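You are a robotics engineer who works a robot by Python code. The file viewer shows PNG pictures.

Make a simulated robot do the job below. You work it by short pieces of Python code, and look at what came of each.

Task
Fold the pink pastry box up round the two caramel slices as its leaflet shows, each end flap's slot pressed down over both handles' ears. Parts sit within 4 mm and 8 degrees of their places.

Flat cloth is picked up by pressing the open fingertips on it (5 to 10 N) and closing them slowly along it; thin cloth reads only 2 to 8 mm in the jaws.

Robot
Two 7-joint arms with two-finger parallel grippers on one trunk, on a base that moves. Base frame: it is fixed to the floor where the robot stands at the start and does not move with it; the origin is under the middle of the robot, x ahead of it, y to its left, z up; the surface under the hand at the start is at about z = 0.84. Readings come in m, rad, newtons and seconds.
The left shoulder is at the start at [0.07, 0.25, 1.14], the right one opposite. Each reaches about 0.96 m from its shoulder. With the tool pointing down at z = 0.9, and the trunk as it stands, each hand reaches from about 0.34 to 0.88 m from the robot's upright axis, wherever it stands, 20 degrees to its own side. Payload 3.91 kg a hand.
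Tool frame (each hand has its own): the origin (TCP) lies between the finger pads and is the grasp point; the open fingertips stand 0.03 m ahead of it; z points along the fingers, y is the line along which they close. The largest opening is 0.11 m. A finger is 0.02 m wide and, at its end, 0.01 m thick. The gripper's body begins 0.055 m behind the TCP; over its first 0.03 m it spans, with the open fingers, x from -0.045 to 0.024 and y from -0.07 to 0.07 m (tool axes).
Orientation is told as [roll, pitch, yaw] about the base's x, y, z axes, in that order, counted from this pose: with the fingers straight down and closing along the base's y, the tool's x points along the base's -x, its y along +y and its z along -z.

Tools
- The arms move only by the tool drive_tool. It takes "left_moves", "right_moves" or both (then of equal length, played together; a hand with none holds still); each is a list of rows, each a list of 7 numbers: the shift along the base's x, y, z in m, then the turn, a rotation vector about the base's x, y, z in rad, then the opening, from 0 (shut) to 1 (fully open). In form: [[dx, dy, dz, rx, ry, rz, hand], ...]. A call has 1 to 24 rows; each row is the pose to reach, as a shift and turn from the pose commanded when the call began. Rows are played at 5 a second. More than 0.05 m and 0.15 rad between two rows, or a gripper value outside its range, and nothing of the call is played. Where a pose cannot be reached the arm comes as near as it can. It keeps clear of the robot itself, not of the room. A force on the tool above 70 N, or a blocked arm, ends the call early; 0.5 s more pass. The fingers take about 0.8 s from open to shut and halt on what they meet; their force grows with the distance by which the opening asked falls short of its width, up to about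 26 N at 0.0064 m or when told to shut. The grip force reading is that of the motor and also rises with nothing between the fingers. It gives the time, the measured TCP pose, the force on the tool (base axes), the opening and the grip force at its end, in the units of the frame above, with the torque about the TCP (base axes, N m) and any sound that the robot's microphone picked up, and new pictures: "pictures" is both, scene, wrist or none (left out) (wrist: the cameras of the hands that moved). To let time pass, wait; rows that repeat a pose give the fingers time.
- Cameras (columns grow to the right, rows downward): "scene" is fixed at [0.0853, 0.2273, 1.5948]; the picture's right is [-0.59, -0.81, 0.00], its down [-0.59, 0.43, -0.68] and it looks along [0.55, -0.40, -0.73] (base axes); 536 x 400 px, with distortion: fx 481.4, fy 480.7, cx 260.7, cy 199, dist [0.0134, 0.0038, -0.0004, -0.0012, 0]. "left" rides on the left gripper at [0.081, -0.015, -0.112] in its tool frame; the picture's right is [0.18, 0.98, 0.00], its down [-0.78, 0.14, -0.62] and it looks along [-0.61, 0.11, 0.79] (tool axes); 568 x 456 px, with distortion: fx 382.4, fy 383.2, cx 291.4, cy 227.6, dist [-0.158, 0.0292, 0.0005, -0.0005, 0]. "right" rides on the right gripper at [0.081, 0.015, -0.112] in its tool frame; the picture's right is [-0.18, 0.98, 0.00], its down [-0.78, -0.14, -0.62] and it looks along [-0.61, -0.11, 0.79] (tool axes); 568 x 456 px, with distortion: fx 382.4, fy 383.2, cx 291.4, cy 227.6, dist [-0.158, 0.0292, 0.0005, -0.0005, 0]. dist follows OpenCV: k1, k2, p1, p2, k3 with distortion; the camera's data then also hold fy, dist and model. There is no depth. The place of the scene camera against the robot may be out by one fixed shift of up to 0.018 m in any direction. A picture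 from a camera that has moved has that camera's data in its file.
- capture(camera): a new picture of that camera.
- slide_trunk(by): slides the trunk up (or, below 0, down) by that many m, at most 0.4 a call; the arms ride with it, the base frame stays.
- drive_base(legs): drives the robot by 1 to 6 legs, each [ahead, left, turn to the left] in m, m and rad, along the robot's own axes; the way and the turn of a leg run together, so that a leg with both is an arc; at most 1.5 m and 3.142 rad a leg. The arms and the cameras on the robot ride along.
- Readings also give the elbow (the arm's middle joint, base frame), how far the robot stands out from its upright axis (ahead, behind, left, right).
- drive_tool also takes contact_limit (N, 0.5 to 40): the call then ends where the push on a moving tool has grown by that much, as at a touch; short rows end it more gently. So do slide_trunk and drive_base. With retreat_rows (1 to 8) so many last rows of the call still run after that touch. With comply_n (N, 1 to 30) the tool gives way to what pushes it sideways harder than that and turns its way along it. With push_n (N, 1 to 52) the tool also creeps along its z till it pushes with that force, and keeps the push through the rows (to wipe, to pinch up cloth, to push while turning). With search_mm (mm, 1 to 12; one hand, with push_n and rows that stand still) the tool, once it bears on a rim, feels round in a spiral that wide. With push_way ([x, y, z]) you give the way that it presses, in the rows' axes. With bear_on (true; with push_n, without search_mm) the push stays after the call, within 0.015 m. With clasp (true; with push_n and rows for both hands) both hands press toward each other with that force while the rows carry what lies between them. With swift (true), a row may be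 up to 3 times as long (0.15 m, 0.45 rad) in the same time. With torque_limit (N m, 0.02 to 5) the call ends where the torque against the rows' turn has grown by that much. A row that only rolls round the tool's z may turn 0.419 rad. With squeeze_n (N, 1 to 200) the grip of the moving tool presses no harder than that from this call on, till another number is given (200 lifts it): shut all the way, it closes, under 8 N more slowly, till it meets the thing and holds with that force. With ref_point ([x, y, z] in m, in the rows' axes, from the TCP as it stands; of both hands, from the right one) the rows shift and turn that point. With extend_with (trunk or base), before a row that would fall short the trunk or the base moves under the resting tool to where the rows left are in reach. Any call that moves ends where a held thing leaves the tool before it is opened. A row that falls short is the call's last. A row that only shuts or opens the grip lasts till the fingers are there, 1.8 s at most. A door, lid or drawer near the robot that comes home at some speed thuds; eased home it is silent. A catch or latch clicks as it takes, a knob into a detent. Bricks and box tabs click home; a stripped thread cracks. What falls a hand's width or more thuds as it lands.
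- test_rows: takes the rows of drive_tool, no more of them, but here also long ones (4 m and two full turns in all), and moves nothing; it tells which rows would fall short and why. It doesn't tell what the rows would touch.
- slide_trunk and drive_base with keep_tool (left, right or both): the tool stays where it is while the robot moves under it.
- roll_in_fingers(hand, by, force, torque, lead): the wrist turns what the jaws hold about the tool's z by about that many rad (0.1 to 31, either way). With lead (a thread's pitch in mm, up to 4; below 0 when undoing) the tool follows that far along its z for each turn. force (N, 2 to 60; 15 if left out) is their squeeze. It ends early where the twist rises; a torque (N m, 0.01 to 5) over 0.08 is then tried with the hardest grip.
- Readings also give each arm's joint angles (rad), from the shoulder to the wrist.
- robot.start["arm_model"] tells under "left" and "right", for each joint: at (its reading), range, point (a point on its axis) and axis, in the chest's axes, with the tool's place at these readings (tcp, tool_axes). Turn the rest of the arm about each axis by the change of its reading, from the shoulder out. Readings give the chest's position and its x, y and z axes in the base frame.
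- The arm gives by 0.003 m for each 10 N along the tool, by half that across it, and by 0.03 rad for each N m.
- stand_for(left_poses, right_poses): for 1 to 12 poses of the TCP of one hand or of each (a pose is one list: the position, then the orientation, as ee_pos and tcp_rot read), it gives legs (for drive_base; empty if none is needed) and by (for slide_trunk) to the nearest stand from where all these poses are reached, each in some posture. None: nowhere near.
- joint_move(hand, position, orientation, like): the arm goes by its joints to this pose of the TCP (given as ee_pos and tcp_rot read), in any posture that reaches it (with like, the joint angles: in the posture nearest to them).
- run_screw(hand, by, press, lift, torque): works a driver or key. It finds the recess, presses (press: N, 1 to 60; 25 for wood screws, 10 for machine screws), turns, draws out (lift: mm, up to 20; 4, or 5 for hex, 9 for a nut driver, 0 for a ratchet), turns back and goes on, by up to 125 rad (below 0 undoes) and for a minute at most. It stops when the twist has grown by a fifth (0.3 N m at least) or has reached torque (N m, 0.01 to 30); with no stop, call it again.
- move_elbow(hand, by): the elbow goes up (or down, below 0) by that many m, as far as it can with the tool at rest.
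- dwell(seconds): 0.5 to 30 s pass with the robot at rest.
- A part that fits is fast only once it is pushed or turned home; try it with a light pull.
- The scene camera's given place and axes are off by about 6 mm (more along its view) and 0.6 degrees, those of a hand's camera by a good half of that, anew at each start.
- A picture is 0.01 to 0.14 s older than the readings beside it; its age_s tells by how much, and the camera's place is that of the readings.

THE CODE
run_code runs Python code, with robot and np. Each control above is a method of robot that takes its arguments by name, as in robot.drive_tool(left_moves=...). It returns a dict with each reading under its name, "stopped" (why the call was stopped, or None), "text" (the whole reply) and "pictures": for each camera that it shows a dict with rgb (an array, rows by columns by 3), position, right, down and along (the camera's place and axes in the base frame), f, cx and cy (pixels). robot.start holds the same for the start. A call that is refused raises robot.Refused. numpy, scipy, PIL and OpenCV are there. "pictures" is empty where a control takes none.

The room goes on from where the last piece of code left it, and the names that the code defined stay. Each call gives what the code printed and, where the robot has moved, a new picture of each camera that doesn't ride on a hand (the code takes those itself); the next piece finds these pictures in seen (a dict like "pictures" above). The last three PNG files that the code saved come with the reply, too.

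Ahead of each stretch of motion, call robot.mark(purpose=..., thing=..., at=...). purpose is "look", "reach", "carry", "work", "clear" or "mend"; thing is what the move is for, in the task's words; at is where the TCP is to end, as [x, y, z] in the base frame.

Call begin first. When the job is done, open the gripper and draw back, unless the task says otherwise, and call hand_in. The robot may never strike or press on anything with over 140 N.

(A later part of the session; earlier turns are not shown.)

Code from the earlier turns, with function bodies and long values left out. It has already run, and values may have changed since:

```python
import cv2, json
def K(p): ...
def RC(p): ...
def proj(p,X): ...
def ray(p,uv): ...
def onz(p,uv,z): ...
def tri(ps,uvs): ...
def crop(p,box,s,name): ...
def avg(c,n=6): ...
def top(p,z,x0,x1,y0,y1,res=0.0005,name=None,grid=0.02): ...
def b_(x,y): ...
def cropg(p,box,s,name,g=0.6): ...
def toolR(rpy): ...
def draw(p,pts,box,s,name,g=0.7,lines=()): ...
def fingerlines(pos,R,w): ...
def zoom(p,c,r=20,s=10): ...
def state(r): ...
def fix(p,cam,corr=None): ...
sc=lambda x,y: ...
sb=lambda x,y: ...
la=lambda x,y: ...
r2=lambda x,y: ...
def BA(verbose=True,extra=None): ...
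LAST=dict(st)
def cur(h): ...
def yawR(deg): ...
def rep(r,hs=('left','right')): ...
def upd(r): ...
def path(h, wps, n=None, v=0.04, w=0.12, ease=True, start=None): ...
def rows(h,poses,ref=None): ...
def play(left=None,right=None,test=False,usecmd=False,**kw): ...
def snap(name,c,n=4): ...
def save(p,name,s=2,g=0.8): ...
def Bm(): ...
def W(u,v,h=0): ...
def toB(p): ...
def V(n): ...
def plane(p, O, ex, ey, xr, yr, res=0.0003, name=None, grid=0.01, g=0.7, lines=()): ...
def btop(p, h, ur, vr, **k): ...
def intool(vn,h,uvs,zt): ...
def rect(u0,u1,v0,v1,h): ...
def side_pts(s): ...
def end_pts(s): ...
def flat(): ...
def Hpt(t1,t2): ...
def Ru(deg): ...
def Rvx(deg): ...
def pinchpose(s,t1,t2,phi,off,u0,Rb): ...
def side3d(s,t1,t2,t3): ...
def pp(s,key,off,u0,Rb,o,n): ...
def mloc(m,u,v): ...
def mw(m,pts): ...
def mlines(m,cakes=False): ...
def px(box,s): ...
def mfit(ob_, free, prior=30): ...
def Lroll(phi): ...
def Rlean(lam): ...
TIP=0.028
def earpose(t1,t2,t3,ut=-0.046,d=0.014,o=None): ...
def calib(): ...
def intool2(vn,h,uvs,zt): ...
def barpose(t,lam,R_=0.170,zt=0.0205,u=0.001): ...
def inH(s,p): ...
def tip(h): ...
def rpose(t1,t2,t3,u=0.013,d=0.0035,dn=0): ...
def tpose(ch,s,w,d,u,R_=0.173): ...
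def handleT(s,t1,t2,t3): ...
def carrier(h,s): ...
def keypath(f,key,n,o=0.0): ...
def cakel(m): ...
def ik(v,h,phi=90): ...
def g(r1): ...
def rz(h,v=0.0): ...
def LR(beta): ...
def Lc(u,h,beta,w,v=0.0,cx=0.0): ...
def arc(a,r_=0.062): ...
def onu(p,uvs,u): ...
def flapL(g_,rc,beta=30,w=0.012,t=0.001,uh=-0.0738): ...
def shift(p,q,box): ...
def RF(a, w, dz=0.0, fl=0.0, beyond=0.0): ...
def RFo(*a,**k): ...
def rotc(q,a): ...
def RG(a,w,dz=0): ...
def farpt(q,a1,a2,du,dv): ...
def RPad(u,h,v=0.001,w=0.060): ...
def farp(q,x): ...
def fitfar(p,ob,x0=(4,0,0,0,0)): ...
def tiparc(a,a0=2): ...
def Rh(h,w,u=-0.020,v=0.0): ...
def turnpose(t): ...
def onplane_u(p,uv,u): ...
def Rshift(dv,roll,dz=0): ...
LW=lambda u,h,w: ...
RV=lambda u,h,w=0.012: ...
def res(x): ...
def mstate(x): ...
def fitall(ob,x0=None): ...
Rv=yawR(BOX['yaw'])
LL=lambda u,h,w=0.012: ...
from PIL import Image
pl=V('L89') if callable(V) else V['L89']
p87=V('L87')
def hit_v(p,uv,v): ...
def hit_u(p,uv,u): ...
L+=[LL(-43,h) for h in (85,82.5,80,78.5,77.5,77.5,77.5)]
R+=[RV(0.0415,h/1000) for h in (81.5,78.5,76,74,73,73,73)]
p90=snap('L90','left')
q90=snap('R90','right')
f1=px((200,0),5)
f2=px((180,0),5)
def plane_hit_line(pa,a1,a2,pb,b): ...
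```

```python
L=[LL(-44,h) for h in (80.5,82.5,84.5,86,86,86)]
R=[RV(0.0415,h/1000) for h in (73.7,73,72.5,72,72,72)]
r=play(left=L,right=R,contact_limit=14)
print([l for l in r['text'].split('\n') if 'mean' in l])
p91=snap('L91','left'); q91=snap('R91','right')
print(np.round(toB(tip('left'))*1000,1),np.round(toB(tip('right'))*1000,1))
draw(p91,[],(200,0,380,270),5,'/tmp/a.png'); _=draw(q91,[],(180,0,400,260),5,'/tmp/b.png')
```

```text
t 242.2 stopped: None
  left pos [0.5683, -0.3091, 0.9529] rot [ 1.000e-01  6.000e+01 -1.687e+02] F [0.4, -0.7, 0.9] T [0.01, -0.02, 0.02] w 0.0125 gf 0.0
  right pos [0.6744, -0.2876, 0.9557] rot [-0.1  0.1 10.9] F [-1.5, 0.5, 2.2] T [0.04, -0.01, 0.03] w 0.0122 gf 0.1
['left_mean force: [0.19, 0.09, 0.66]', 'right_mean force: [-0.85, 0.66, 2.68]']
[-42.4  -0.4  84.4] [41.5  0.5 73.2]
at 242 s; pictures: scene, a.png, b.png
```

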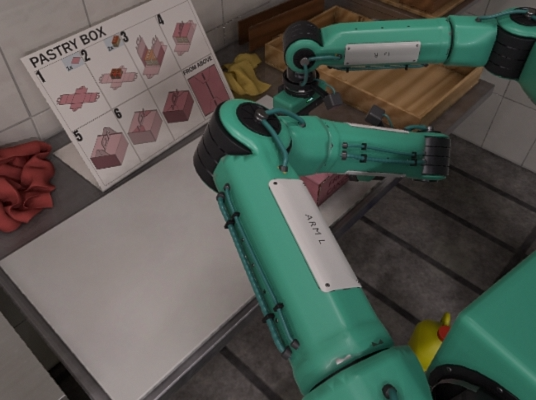

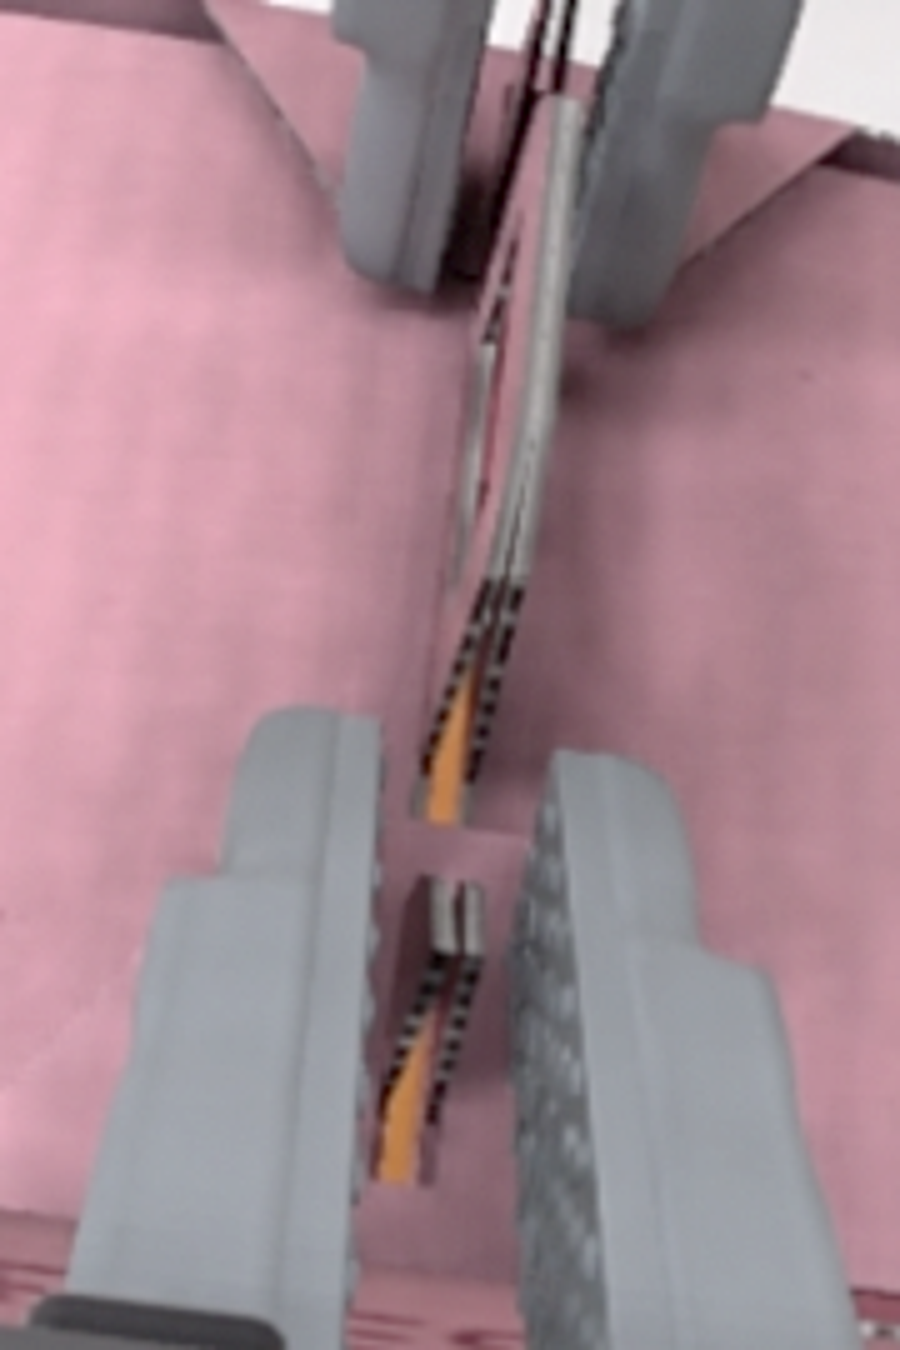

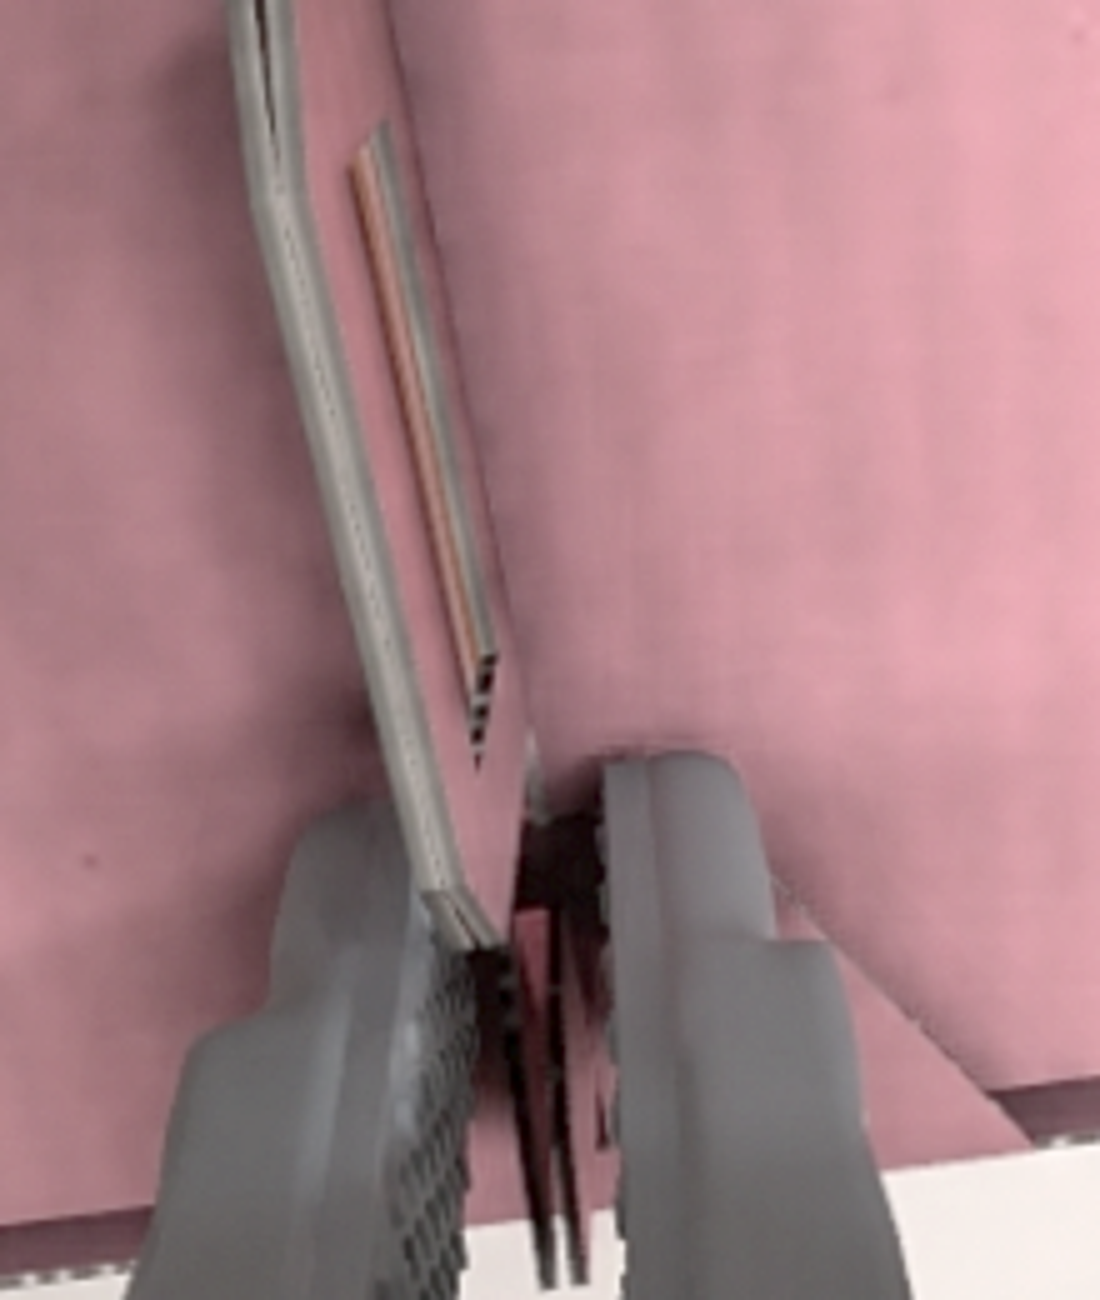

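```python
for nm,a,b in [('handle far',f1(570,100),f2(443,890)),('handle near',f1(542,415),f2(280,200))]:
    X,e=tri([p91,q91],[a,b]); print(nm,np.round(toB(X)*1000,1),e)
print('near tip',[np.round(hit_u(p91,f1(450,828),u),1) for u in (-.034,-.035,-.036,-.037)])
print('near slot outer end',[np.round(hit_u(p91,f1(404,1184),u),1) for u in (-.067,-.068,-.069)])
X,e=tri([p91,q91],[f1(207,0),f2(1033,1143)]); print('far hinge v+',np.round(toB(X)*1000,1),e)
for b in [f2(775,875),f2(900,1000),f2(1033,1143)]:
    print('far edge',np.round(toB(plane_hit_line(p91,f1(207,0),f1(342,205),q91,b))*1000,1))
f3=px((230,140),9)
print('before: near tip',[np.round(hit_u(pl,f3(490,260),u),1) for u in (-.035,-.036,-.037)],'slot outer',[np.round(hit_u(pl,f3(430,828),u),1) for u in (-.067,-.068,-.069)])
```

```text
handle far [ 20.3  -1.4 108.7] [array([1.4, 0. ]), array([ 2. , -0.6])]
handle near [-18.6  -1.4 109.7] [array([1., 0.]), array([ 1.6, -0.4])]
near tip [array([-34. ,  -1.1,  72.3]), array([-35. ,  -1. ,  73.9]), array([-36. ,  -0.8,  75.5]), array([-37. ,  -0.7,  77.1])]
near slot outer end [array([-67. ,  -1.1,  67.6]), array([-68. ,  -0.8,  70.2]), array([-69. ,  -0.6,  72.8])]
far hinge v+ [77.5 38.8 69.1] [array([-0.,  0.]), array([-0.,  0.])]
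far edge [45.7 18.4 69.4]
far edge [59.1 27.6 70.1]
far edge [77.4 38.8 69.1]
before: near tip [array([-35. ,   0.1,  77.8]), array([-36. ,   0.3,  79.4]), array([-37. ,   0.4,  81.1])] slot outer [array([-67. ,  -0.3,  71.7]), array([-68. ,  -0.1,  74.2]), array([-69. ,   0.1,  76.7])]
at 242 s; pictures: none, as the robot has not moved
```

```python
from scipy.optimize import least_squares
def nearfit(p,tipuv,slotuv,h0=73.7):
    def res(x):
        uh,ph,v1,v2=x; ph=np.radians(ph)
        A=W((uh+39.5*np.cos(ph))/1000,v1/1000,(h0+39.5*np.sin(ph))/1000); Bq=W((uh+7*np.cos(ph))/1000,v2/1000,(h0+7*np.sin(ph))/1000)
        return np.r_[proj(p,A)[0]-tipuv,proj(p,Bq)[0]-slotuv]
    return np.round(least_squares(res,[-75,5,0,0]).x,1)
print('hands off',nearfit(pl,f3(490,260),f3(430,828)))
print('pressed',nearfit(p90,f1(450,828),f1(408,1146)))
print('now',nearfit(p91,f1(450,828),f1(404,1184)))
a=draw(p90,[],(60,0,500,300),3,None); b=draw(p91,[],(60,0,500,300),3,None)
Image.fromarray(np.vstack([a,b])).save('/tmp/a.png')
```

```text
hands off [-75.1   8.5   0.3  -0. ]
pressed [-75.   -6.4  -1.3  -0.2]
now [-76.6   5.6  -0.6  -0.4]
at 242 s; pictures: a.png
```

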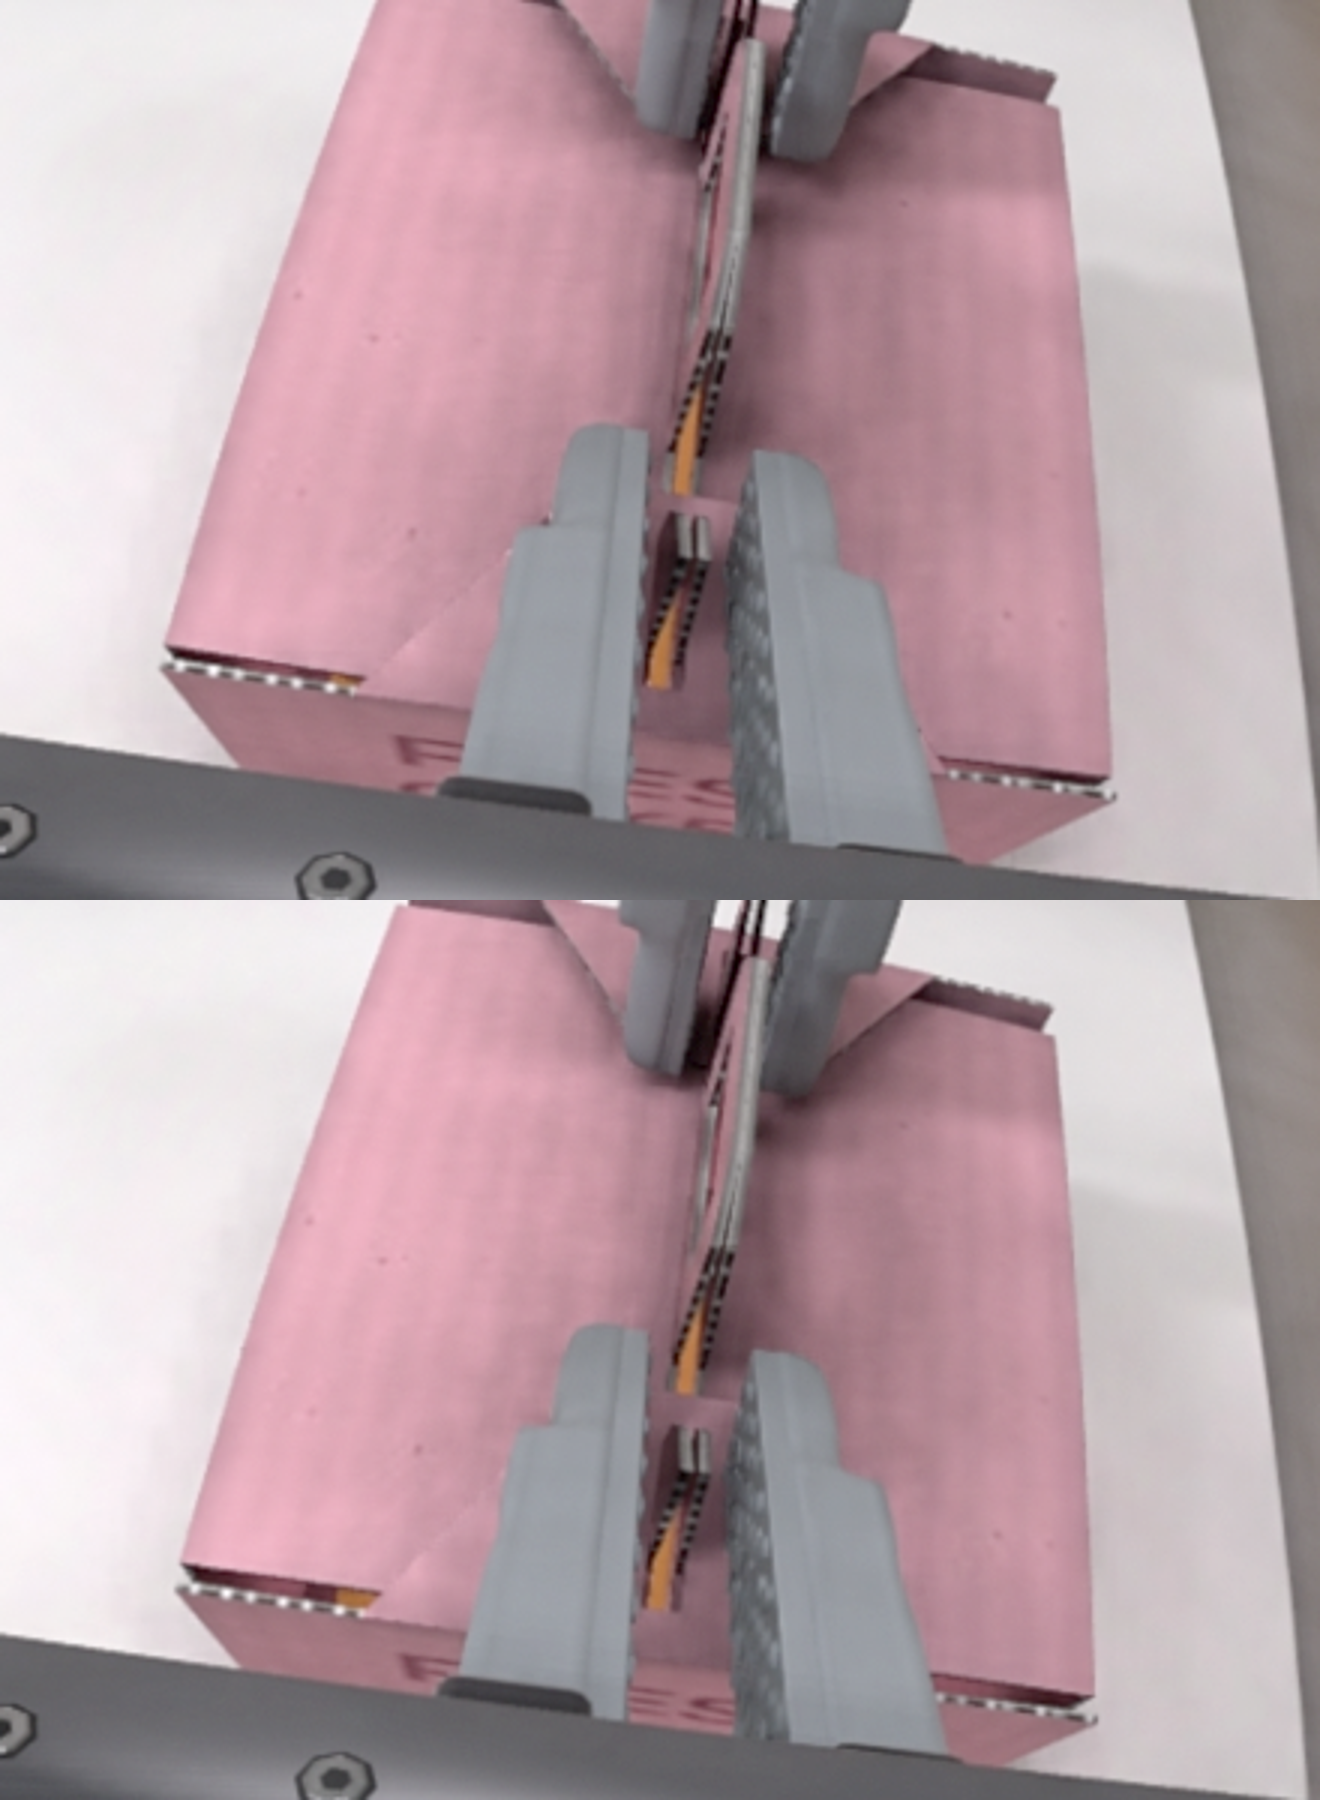

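```python
tiles=[]
for n in ['R3','L5','R8','L11','R13','L16']:
    p=V(n); im=draw(p,[],(0,0,568,456),1,None); cv2.putText(im,n,(10,30),0,1,(255,255,0),2); tiles.append(im)
Image.fromarray(np.vstack([np.hstack(tiles[:3]),np.hstack(tiles[3:])])).save('/tmp/a.png')
```

```text
at 242 s; pictures: a.png
```

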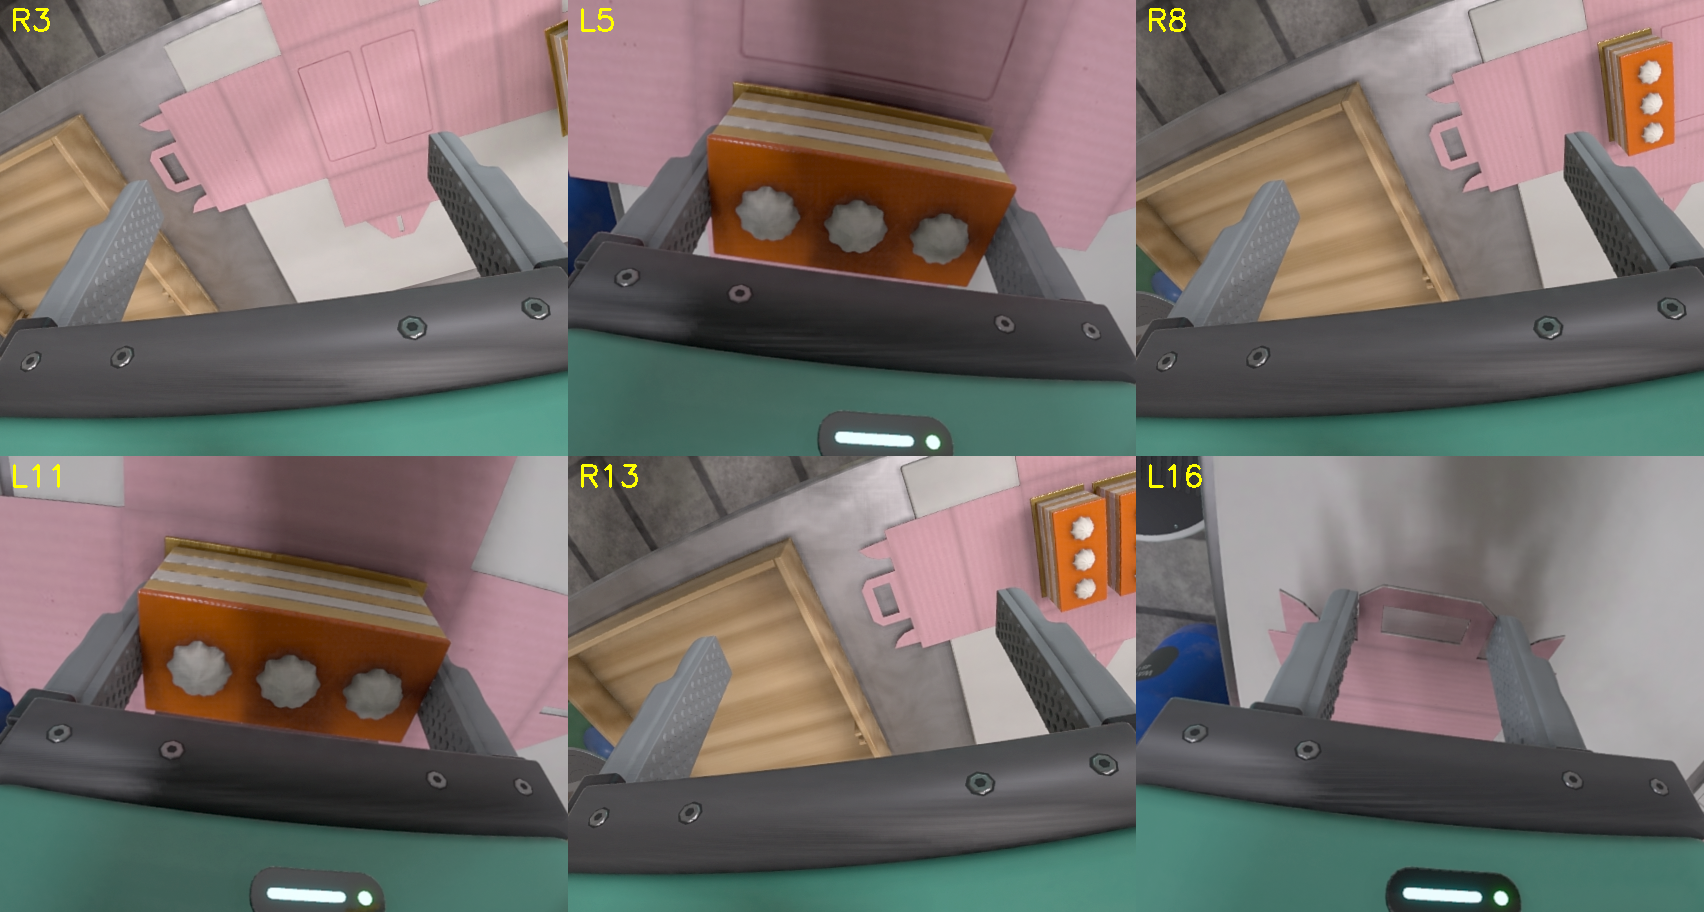

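```python
robot.mark(purpose='work',thing="end flaps' slots down over the ears",at=[float(x) for x in RV(0.0405,.0605)[0]])
L=[LL(u,h) for u,h in ((-43,82),(-43.5,79),(-43.5,76),(-43.3,73.3),(-43,71),(-42.7,69),(-42.4,67.5),(-42.2,66.7),(-42.2,66.7),(-42.2,66.7),(-42.2,66.7))]
R=[RV(u/1000,h/1000) for u,h in ((41.5,72.8),(41.5,71.5),(41.5,69.3),(41.4,67),(41.2,64.7),(41,62.7),(40.7,61.2),(40.5,60.4),(40.5,60.4),(40.5,60.4),(40.5,60.4))]
r=play(left=L,right=R,contact_limit=10)
print([l for l in r['text'].split('\n') if 'mean' in l or 'sound' in l])
p92=snap('L92','left'); q92=snap('R92','right')
print(np.round(toB(tip('left'))*1000,1),np.round(toB(tip('right'))*1000,1))
draw(p92,[],(200,0,380,270),5,'/tmp/a.png'); _=draw(q92,[],(180,0,400,260),5,'/tmp/b.png')
```

```text
t 244.6 stopped: None
  left pos [0.5683, -0.3081, 0.9369] rot [-1.000e-01  6.020e+01 -1.692e+02] F [1.5, 0.1, 2.5] T [0.03, -0.08, 0.01] w 0.0125 gf 0.0
  right pos [0.6742, -0.2862, 0.9449] rot [ 0.  -0.1 10.9] F [-1.0, 0.0, 7.8] T [0.0, -0.03, 0.03] w 0.0122 gf 0.2
['left_mean force: [1.82, 0.56, 2.83]', 'right_mean force: [-1.23, 0.51, 6.89]']
[-42.2   0.5  68.5] [41.7  2.  62.4]
at 245 s; pictures: scene, a.png, b.png
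```

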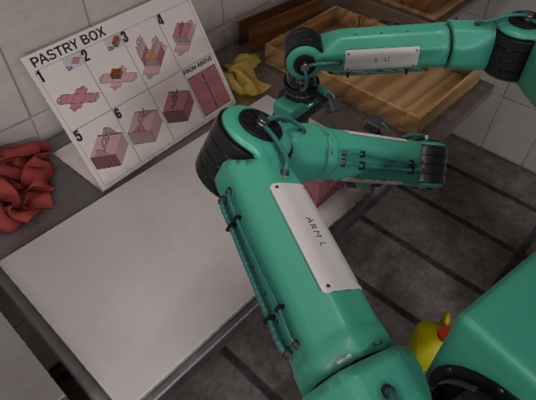

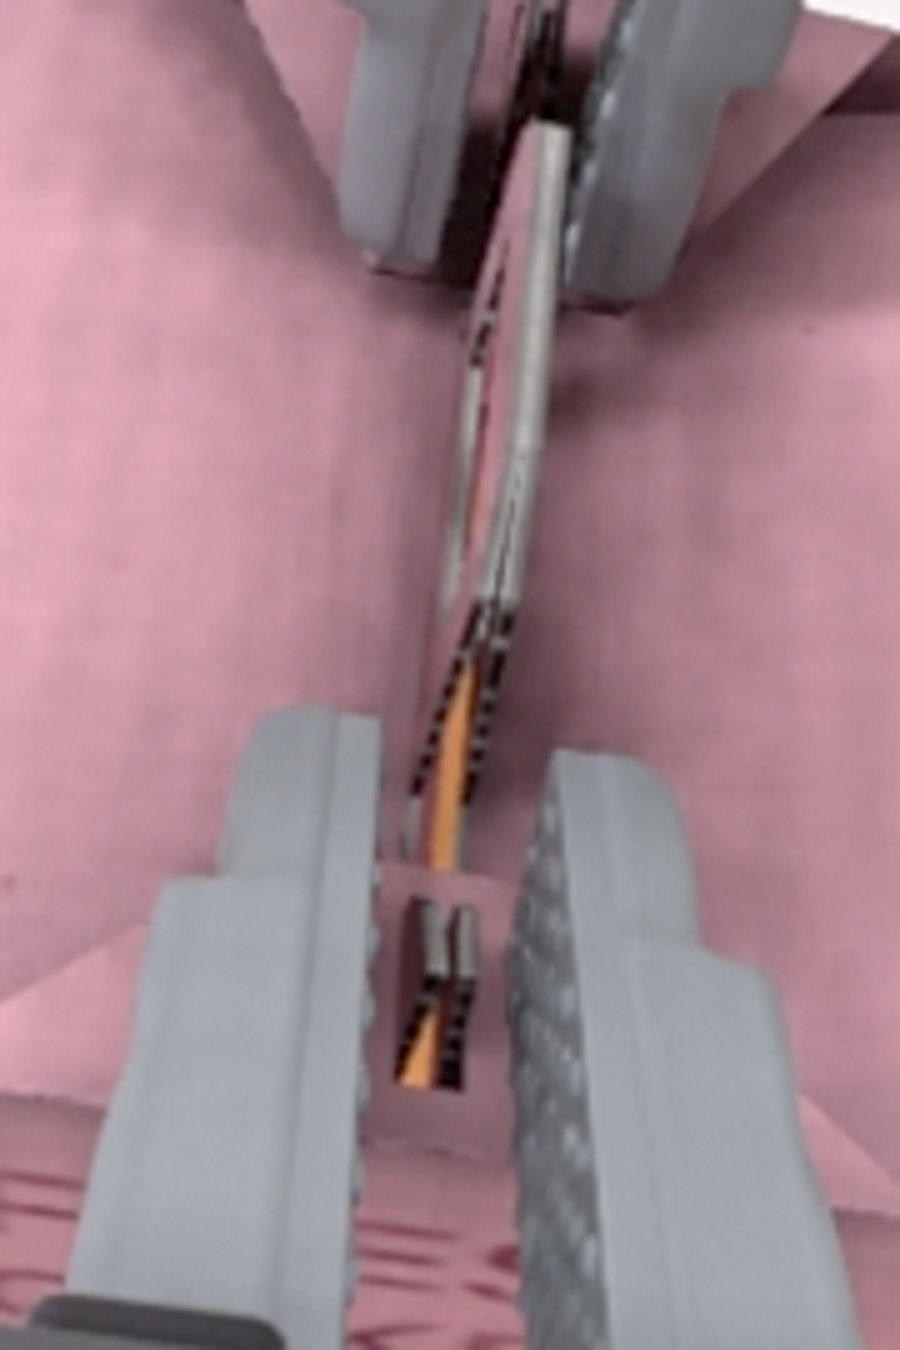

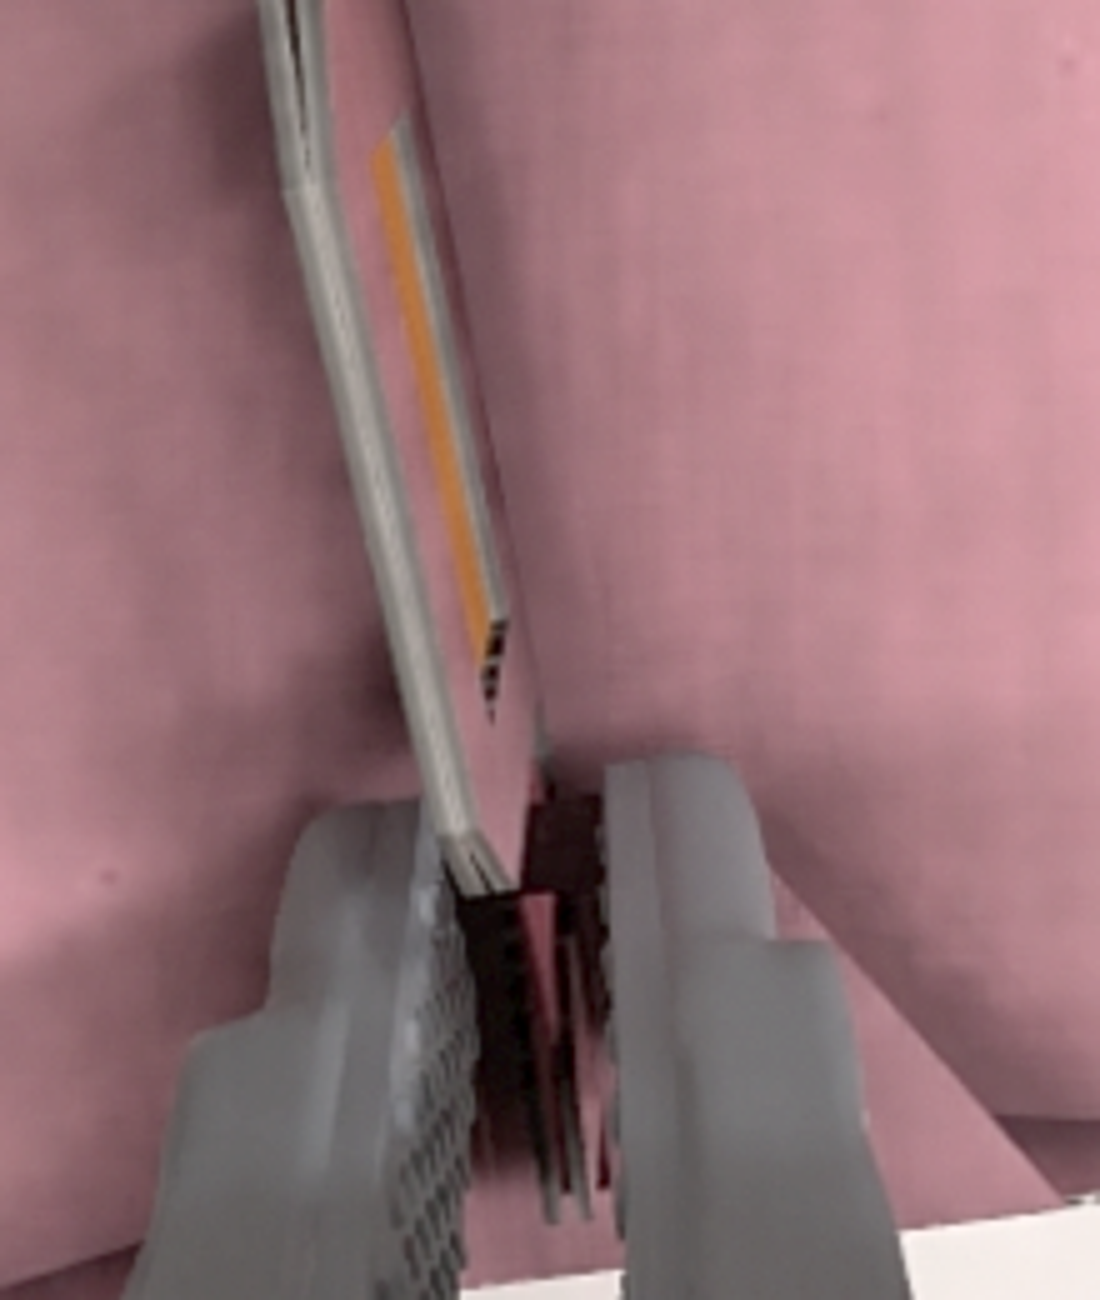

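```python
for nm,a,b in [('handle far',f1(553,125),f2(460,835)),('handle near',f1(526,447),f2(305,185))]:
    X,e=tri([p92,q92],[a,b]); print(nm,np.round(toB(X)*1000,1),e)
print('near',nearfit(p92,f1(440,870),f1(430,1090)),' last time',nearfit(p87,px((200,130),8)(720,347),px((200,130),8)(690,770)))
for s in (2,2,2):
    r=upd(robot.dwell(seconds=s)); print([l for l in r['text'].split('\n') if 'mean' in l or 'sound' in l or 'ee_pos' in l])
```

```text
handle far [18.7 -0.1 93.8] [array([-0.2,  0. ]), array([-0.2,  0. ])]
handle near [-18.5  -0.5  92.9] [array([-0.2,  0. ]), array([-0.2,  0. ])]
near [-69.9 -28.   -1.   -0.5]  last time [-72.4 -20.6  -1.5  -0.8]
['left_ee_pos: [0.5681, -0.3082, 0.9368]', 'left_mean force: [1.27, 0.41, 2.52]', 'right_ee_pos: [0.6742, -0.2863, 0.9447]', 'right_mean force: [-1.1, 0.6, 6.57]']
['left_ee_pos: [0.568, -0.3082, 0.9367]', 'left_mean force: [1.51, 0.3, 2.32]', 'right_ee_pos: [0.6742, -0.2863, 0.9446]', 'right_mean force: [-0.72, 0.66, 6.21]']
['left_ee_pos: [0.568, -0.3082, 0.9366]', 'left_mean force: [1.18, 0.1, 1.73]', 'right_ee_pos: [0.6743, -0.2864, 0.9445]', 'right_mean force: [-0.64, 0.72, 6.08]']
at 251 s; pictures: scene
```

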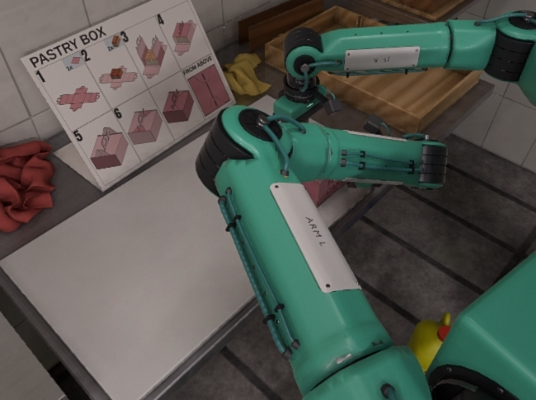

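```python
for s in (5,5,5):
    r=upd(robot.dwell(seconds=s)); print([l for l in r['text'].split('\n') if 'mean' in l or 'sound' in l or 'ee_pos' in l])
p93=snap('L93','left'); q93=snap('R93','right')
for pt in [(310,25),(288,174),(286,218),(200,120),(380,120)]: print(pt,shift(p92,p93,np.array(pt,np.float32)))
a=draw(p92,[],(60,0,500,300),3,None); b=draw(p93,[],(60,0,500,300),3,None)
Image.fromarray(np.vstack([a,b])).save('/tmp/a.png')
```

```text
['left_ee_pos: [0.568, -0.3083, 0.9366]', 'left_mean force: [0.96, 0.15, 1.58]', 'right_ee_pos: [0.6743, -0.2865, 0.9444]', 'right_mean force: [-0.59, 0.45, 5.87]']
['left_ee_pos: [0.5679, -0.3083, 0.9366]', 'left_mean force: [0.85, -0.02, 1.52]', 'right_ee_pos: [0.6743, -0.2865, 0.9444]', 'right_mean force: [-0.66, 0.46, 5.75]']
['left_ee_pos: [0.5679, -0.3083, 0.9366]', 'left_mean force: [0.6, -0.21, 1.64]', 'right_ee_pos: [0.6743, -0.2866, 0.9444]', 'right_mean force: [-0.71, 0.27, 5.78]']
(310, 25) [-0.15  0.58]
(288, 174) [-0.33  0.31]
(286, 218) [ 0.08 -1.16]
(200, 120) [17.54 -5.32]
(380, 120) [-20.95 -15.28]
at 266 s; pictures: scene, a.png
```

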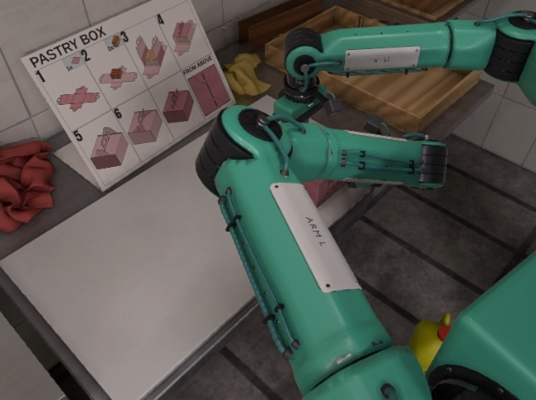

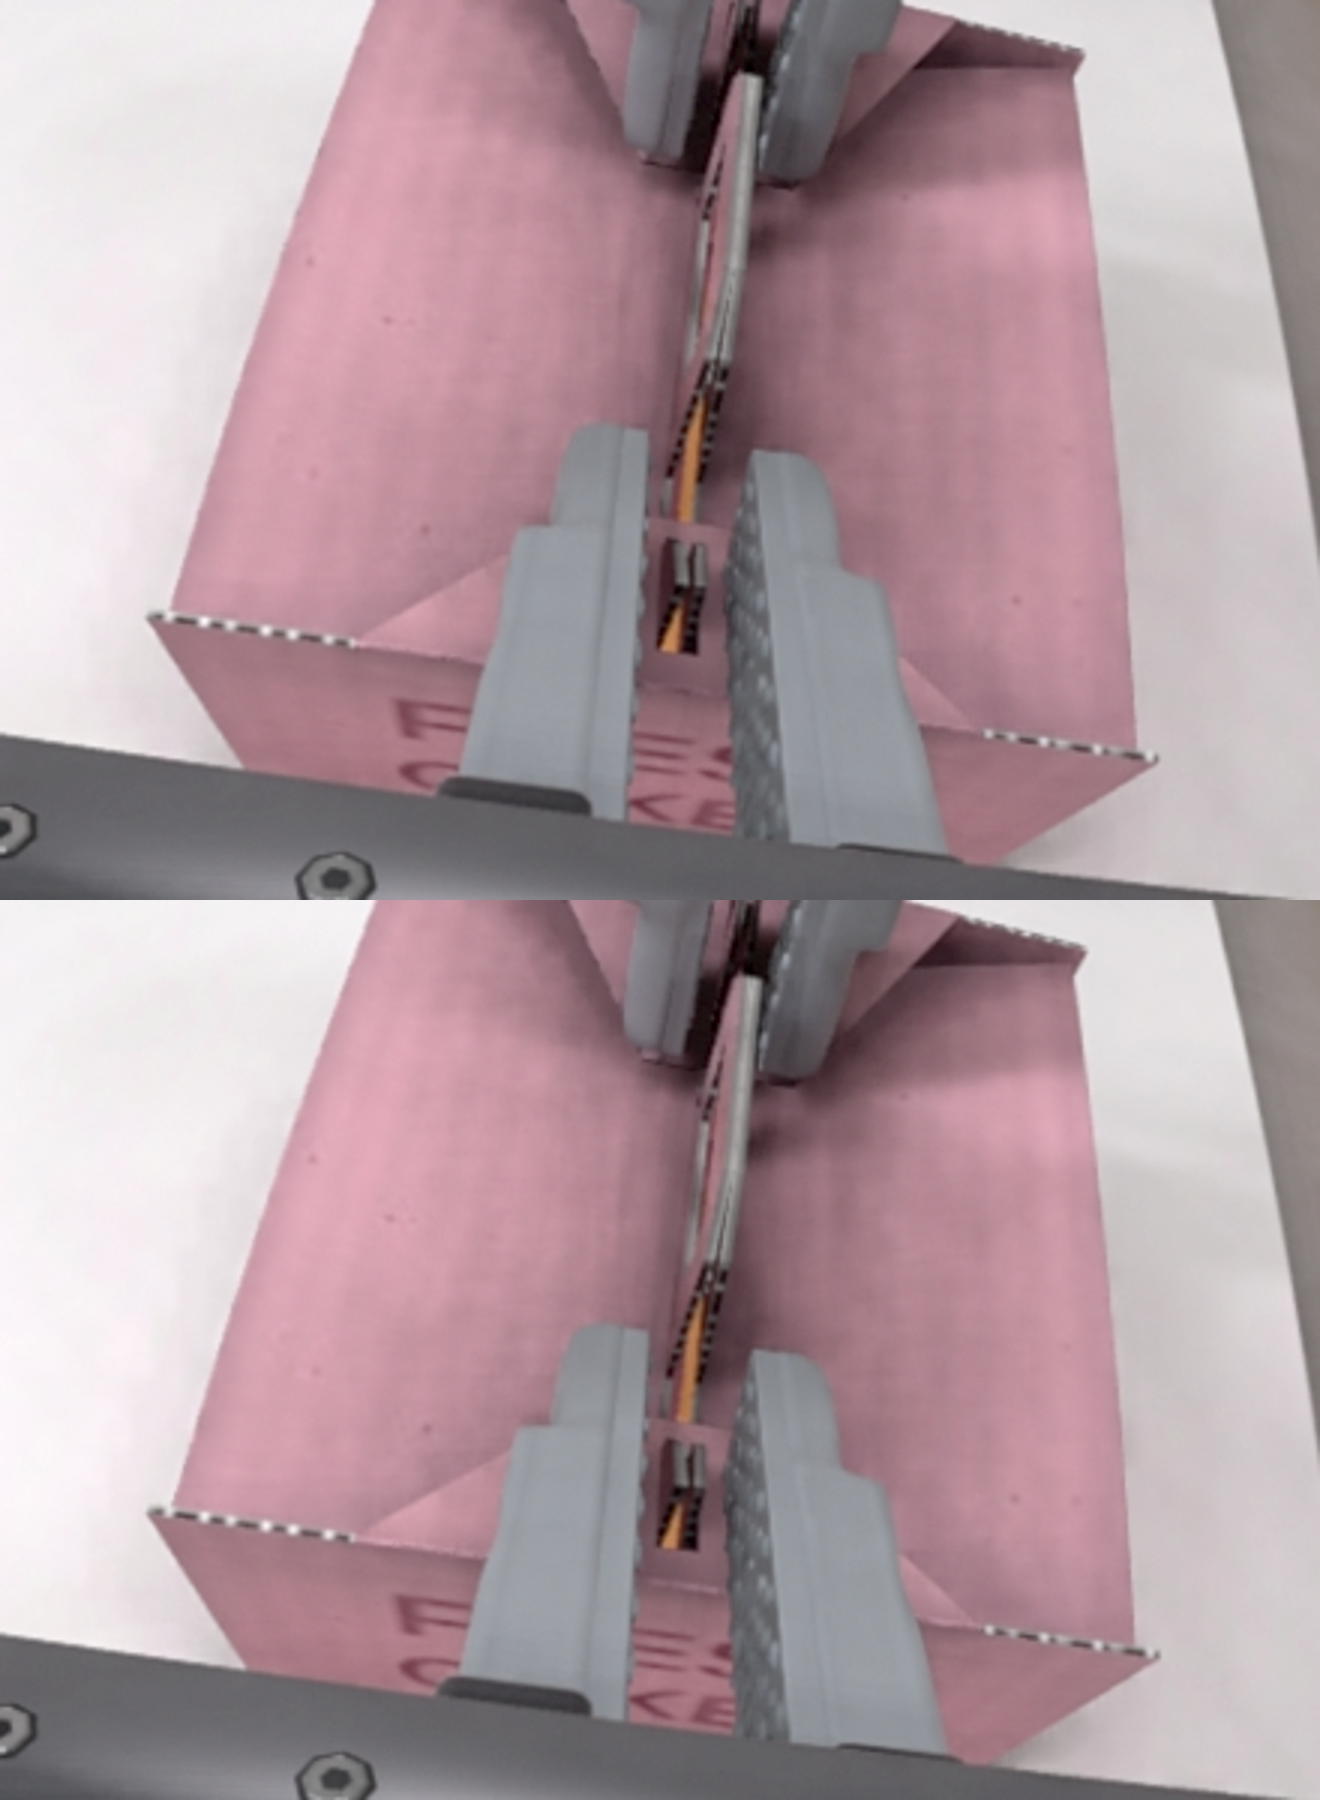

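```python
robot.mark(purpose='clear',thing="end flaps",at=[float(x) for x in RV(0.059,.104)[0]])
RVv=lambda u,v,h,w=0.012:(W(u/1000,v/1000,h/1000+TIP),Rv,w/0.11)
L=[LL(u,h) for u,h in ((-42.3,69.5),(-42.5,71.5),(-42.8,73.5),(-43.1,75.5),(-43.4,77.5),(-43.7,79.5),(-44,81),(-44,82.5),(-44,84),(-44,85.5),(-44,87),(-44,89),(-45,92))]+[LL(-47,96,.016),LL(-50,101,.023),LL(-53,105,.03),LL(-54,107,.03),LL(-54,107,.03)]
R=[RVv(u,v,h) for u,v,h in ((41.7,1.7,63.5),(41.8,1.6,65.5),(42,1.5,67.7),(42.2,1.4,70),(42.4,1.3,72),(42.5,1.2,74),(42.5,1,75.7),(42.5,1,77.3),(42.5,1,79),(42.5,1,80.5),(42.5,.8,82),(43,.5,85),(44.5,0,89))]+[RVv(48,0,94,.016),RVv(53,0,99,.023),RVv(57.5,0,103,.03),RVv(59,0,105,.03),RVv(59,0,105,.03)]
r=play(left=L,right=R,contact_limit=14)
print([l for l in r['text'].split('\n') if 'mean' in l or 'sound' in l])
p94=snap('L94','left'); q94=snap('R94','right')
print(np.round(toB(tip('left'))*1000,1),np.round(toB(tip('right'))*1000,1))
draw(p94,[],(230,0,370,85),10,'/tmp/a.png'); draw(q94,[],(205,80,385,190),8,'/tmp/b.png'); _=draw(p94,[],(230,140,340,260),9,'/tmp/c.png')
```

```text
t 269.6 stopped: None
  left pos [0.5565, -0.31, 0.974] rot [   0.4   60.2 -168.9] F [0.7, 0.3, 0.0] T [0.01, 0.02, -0.01] w 0.0306 gf 0.1
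  right pos [0.6914, -0.2857, 0.985] rot [ 0.   0.2 11.1] F [0.2, -0.5, 0.5] T [-0.02, 0.03, -0.01] w 0.0301 gf 0.0
[]
[-54.1   0.7 105.6] [ 58.5  -0.8 102.5]
at 270 s; pictures: scene, a.png, b.png, c.png
```

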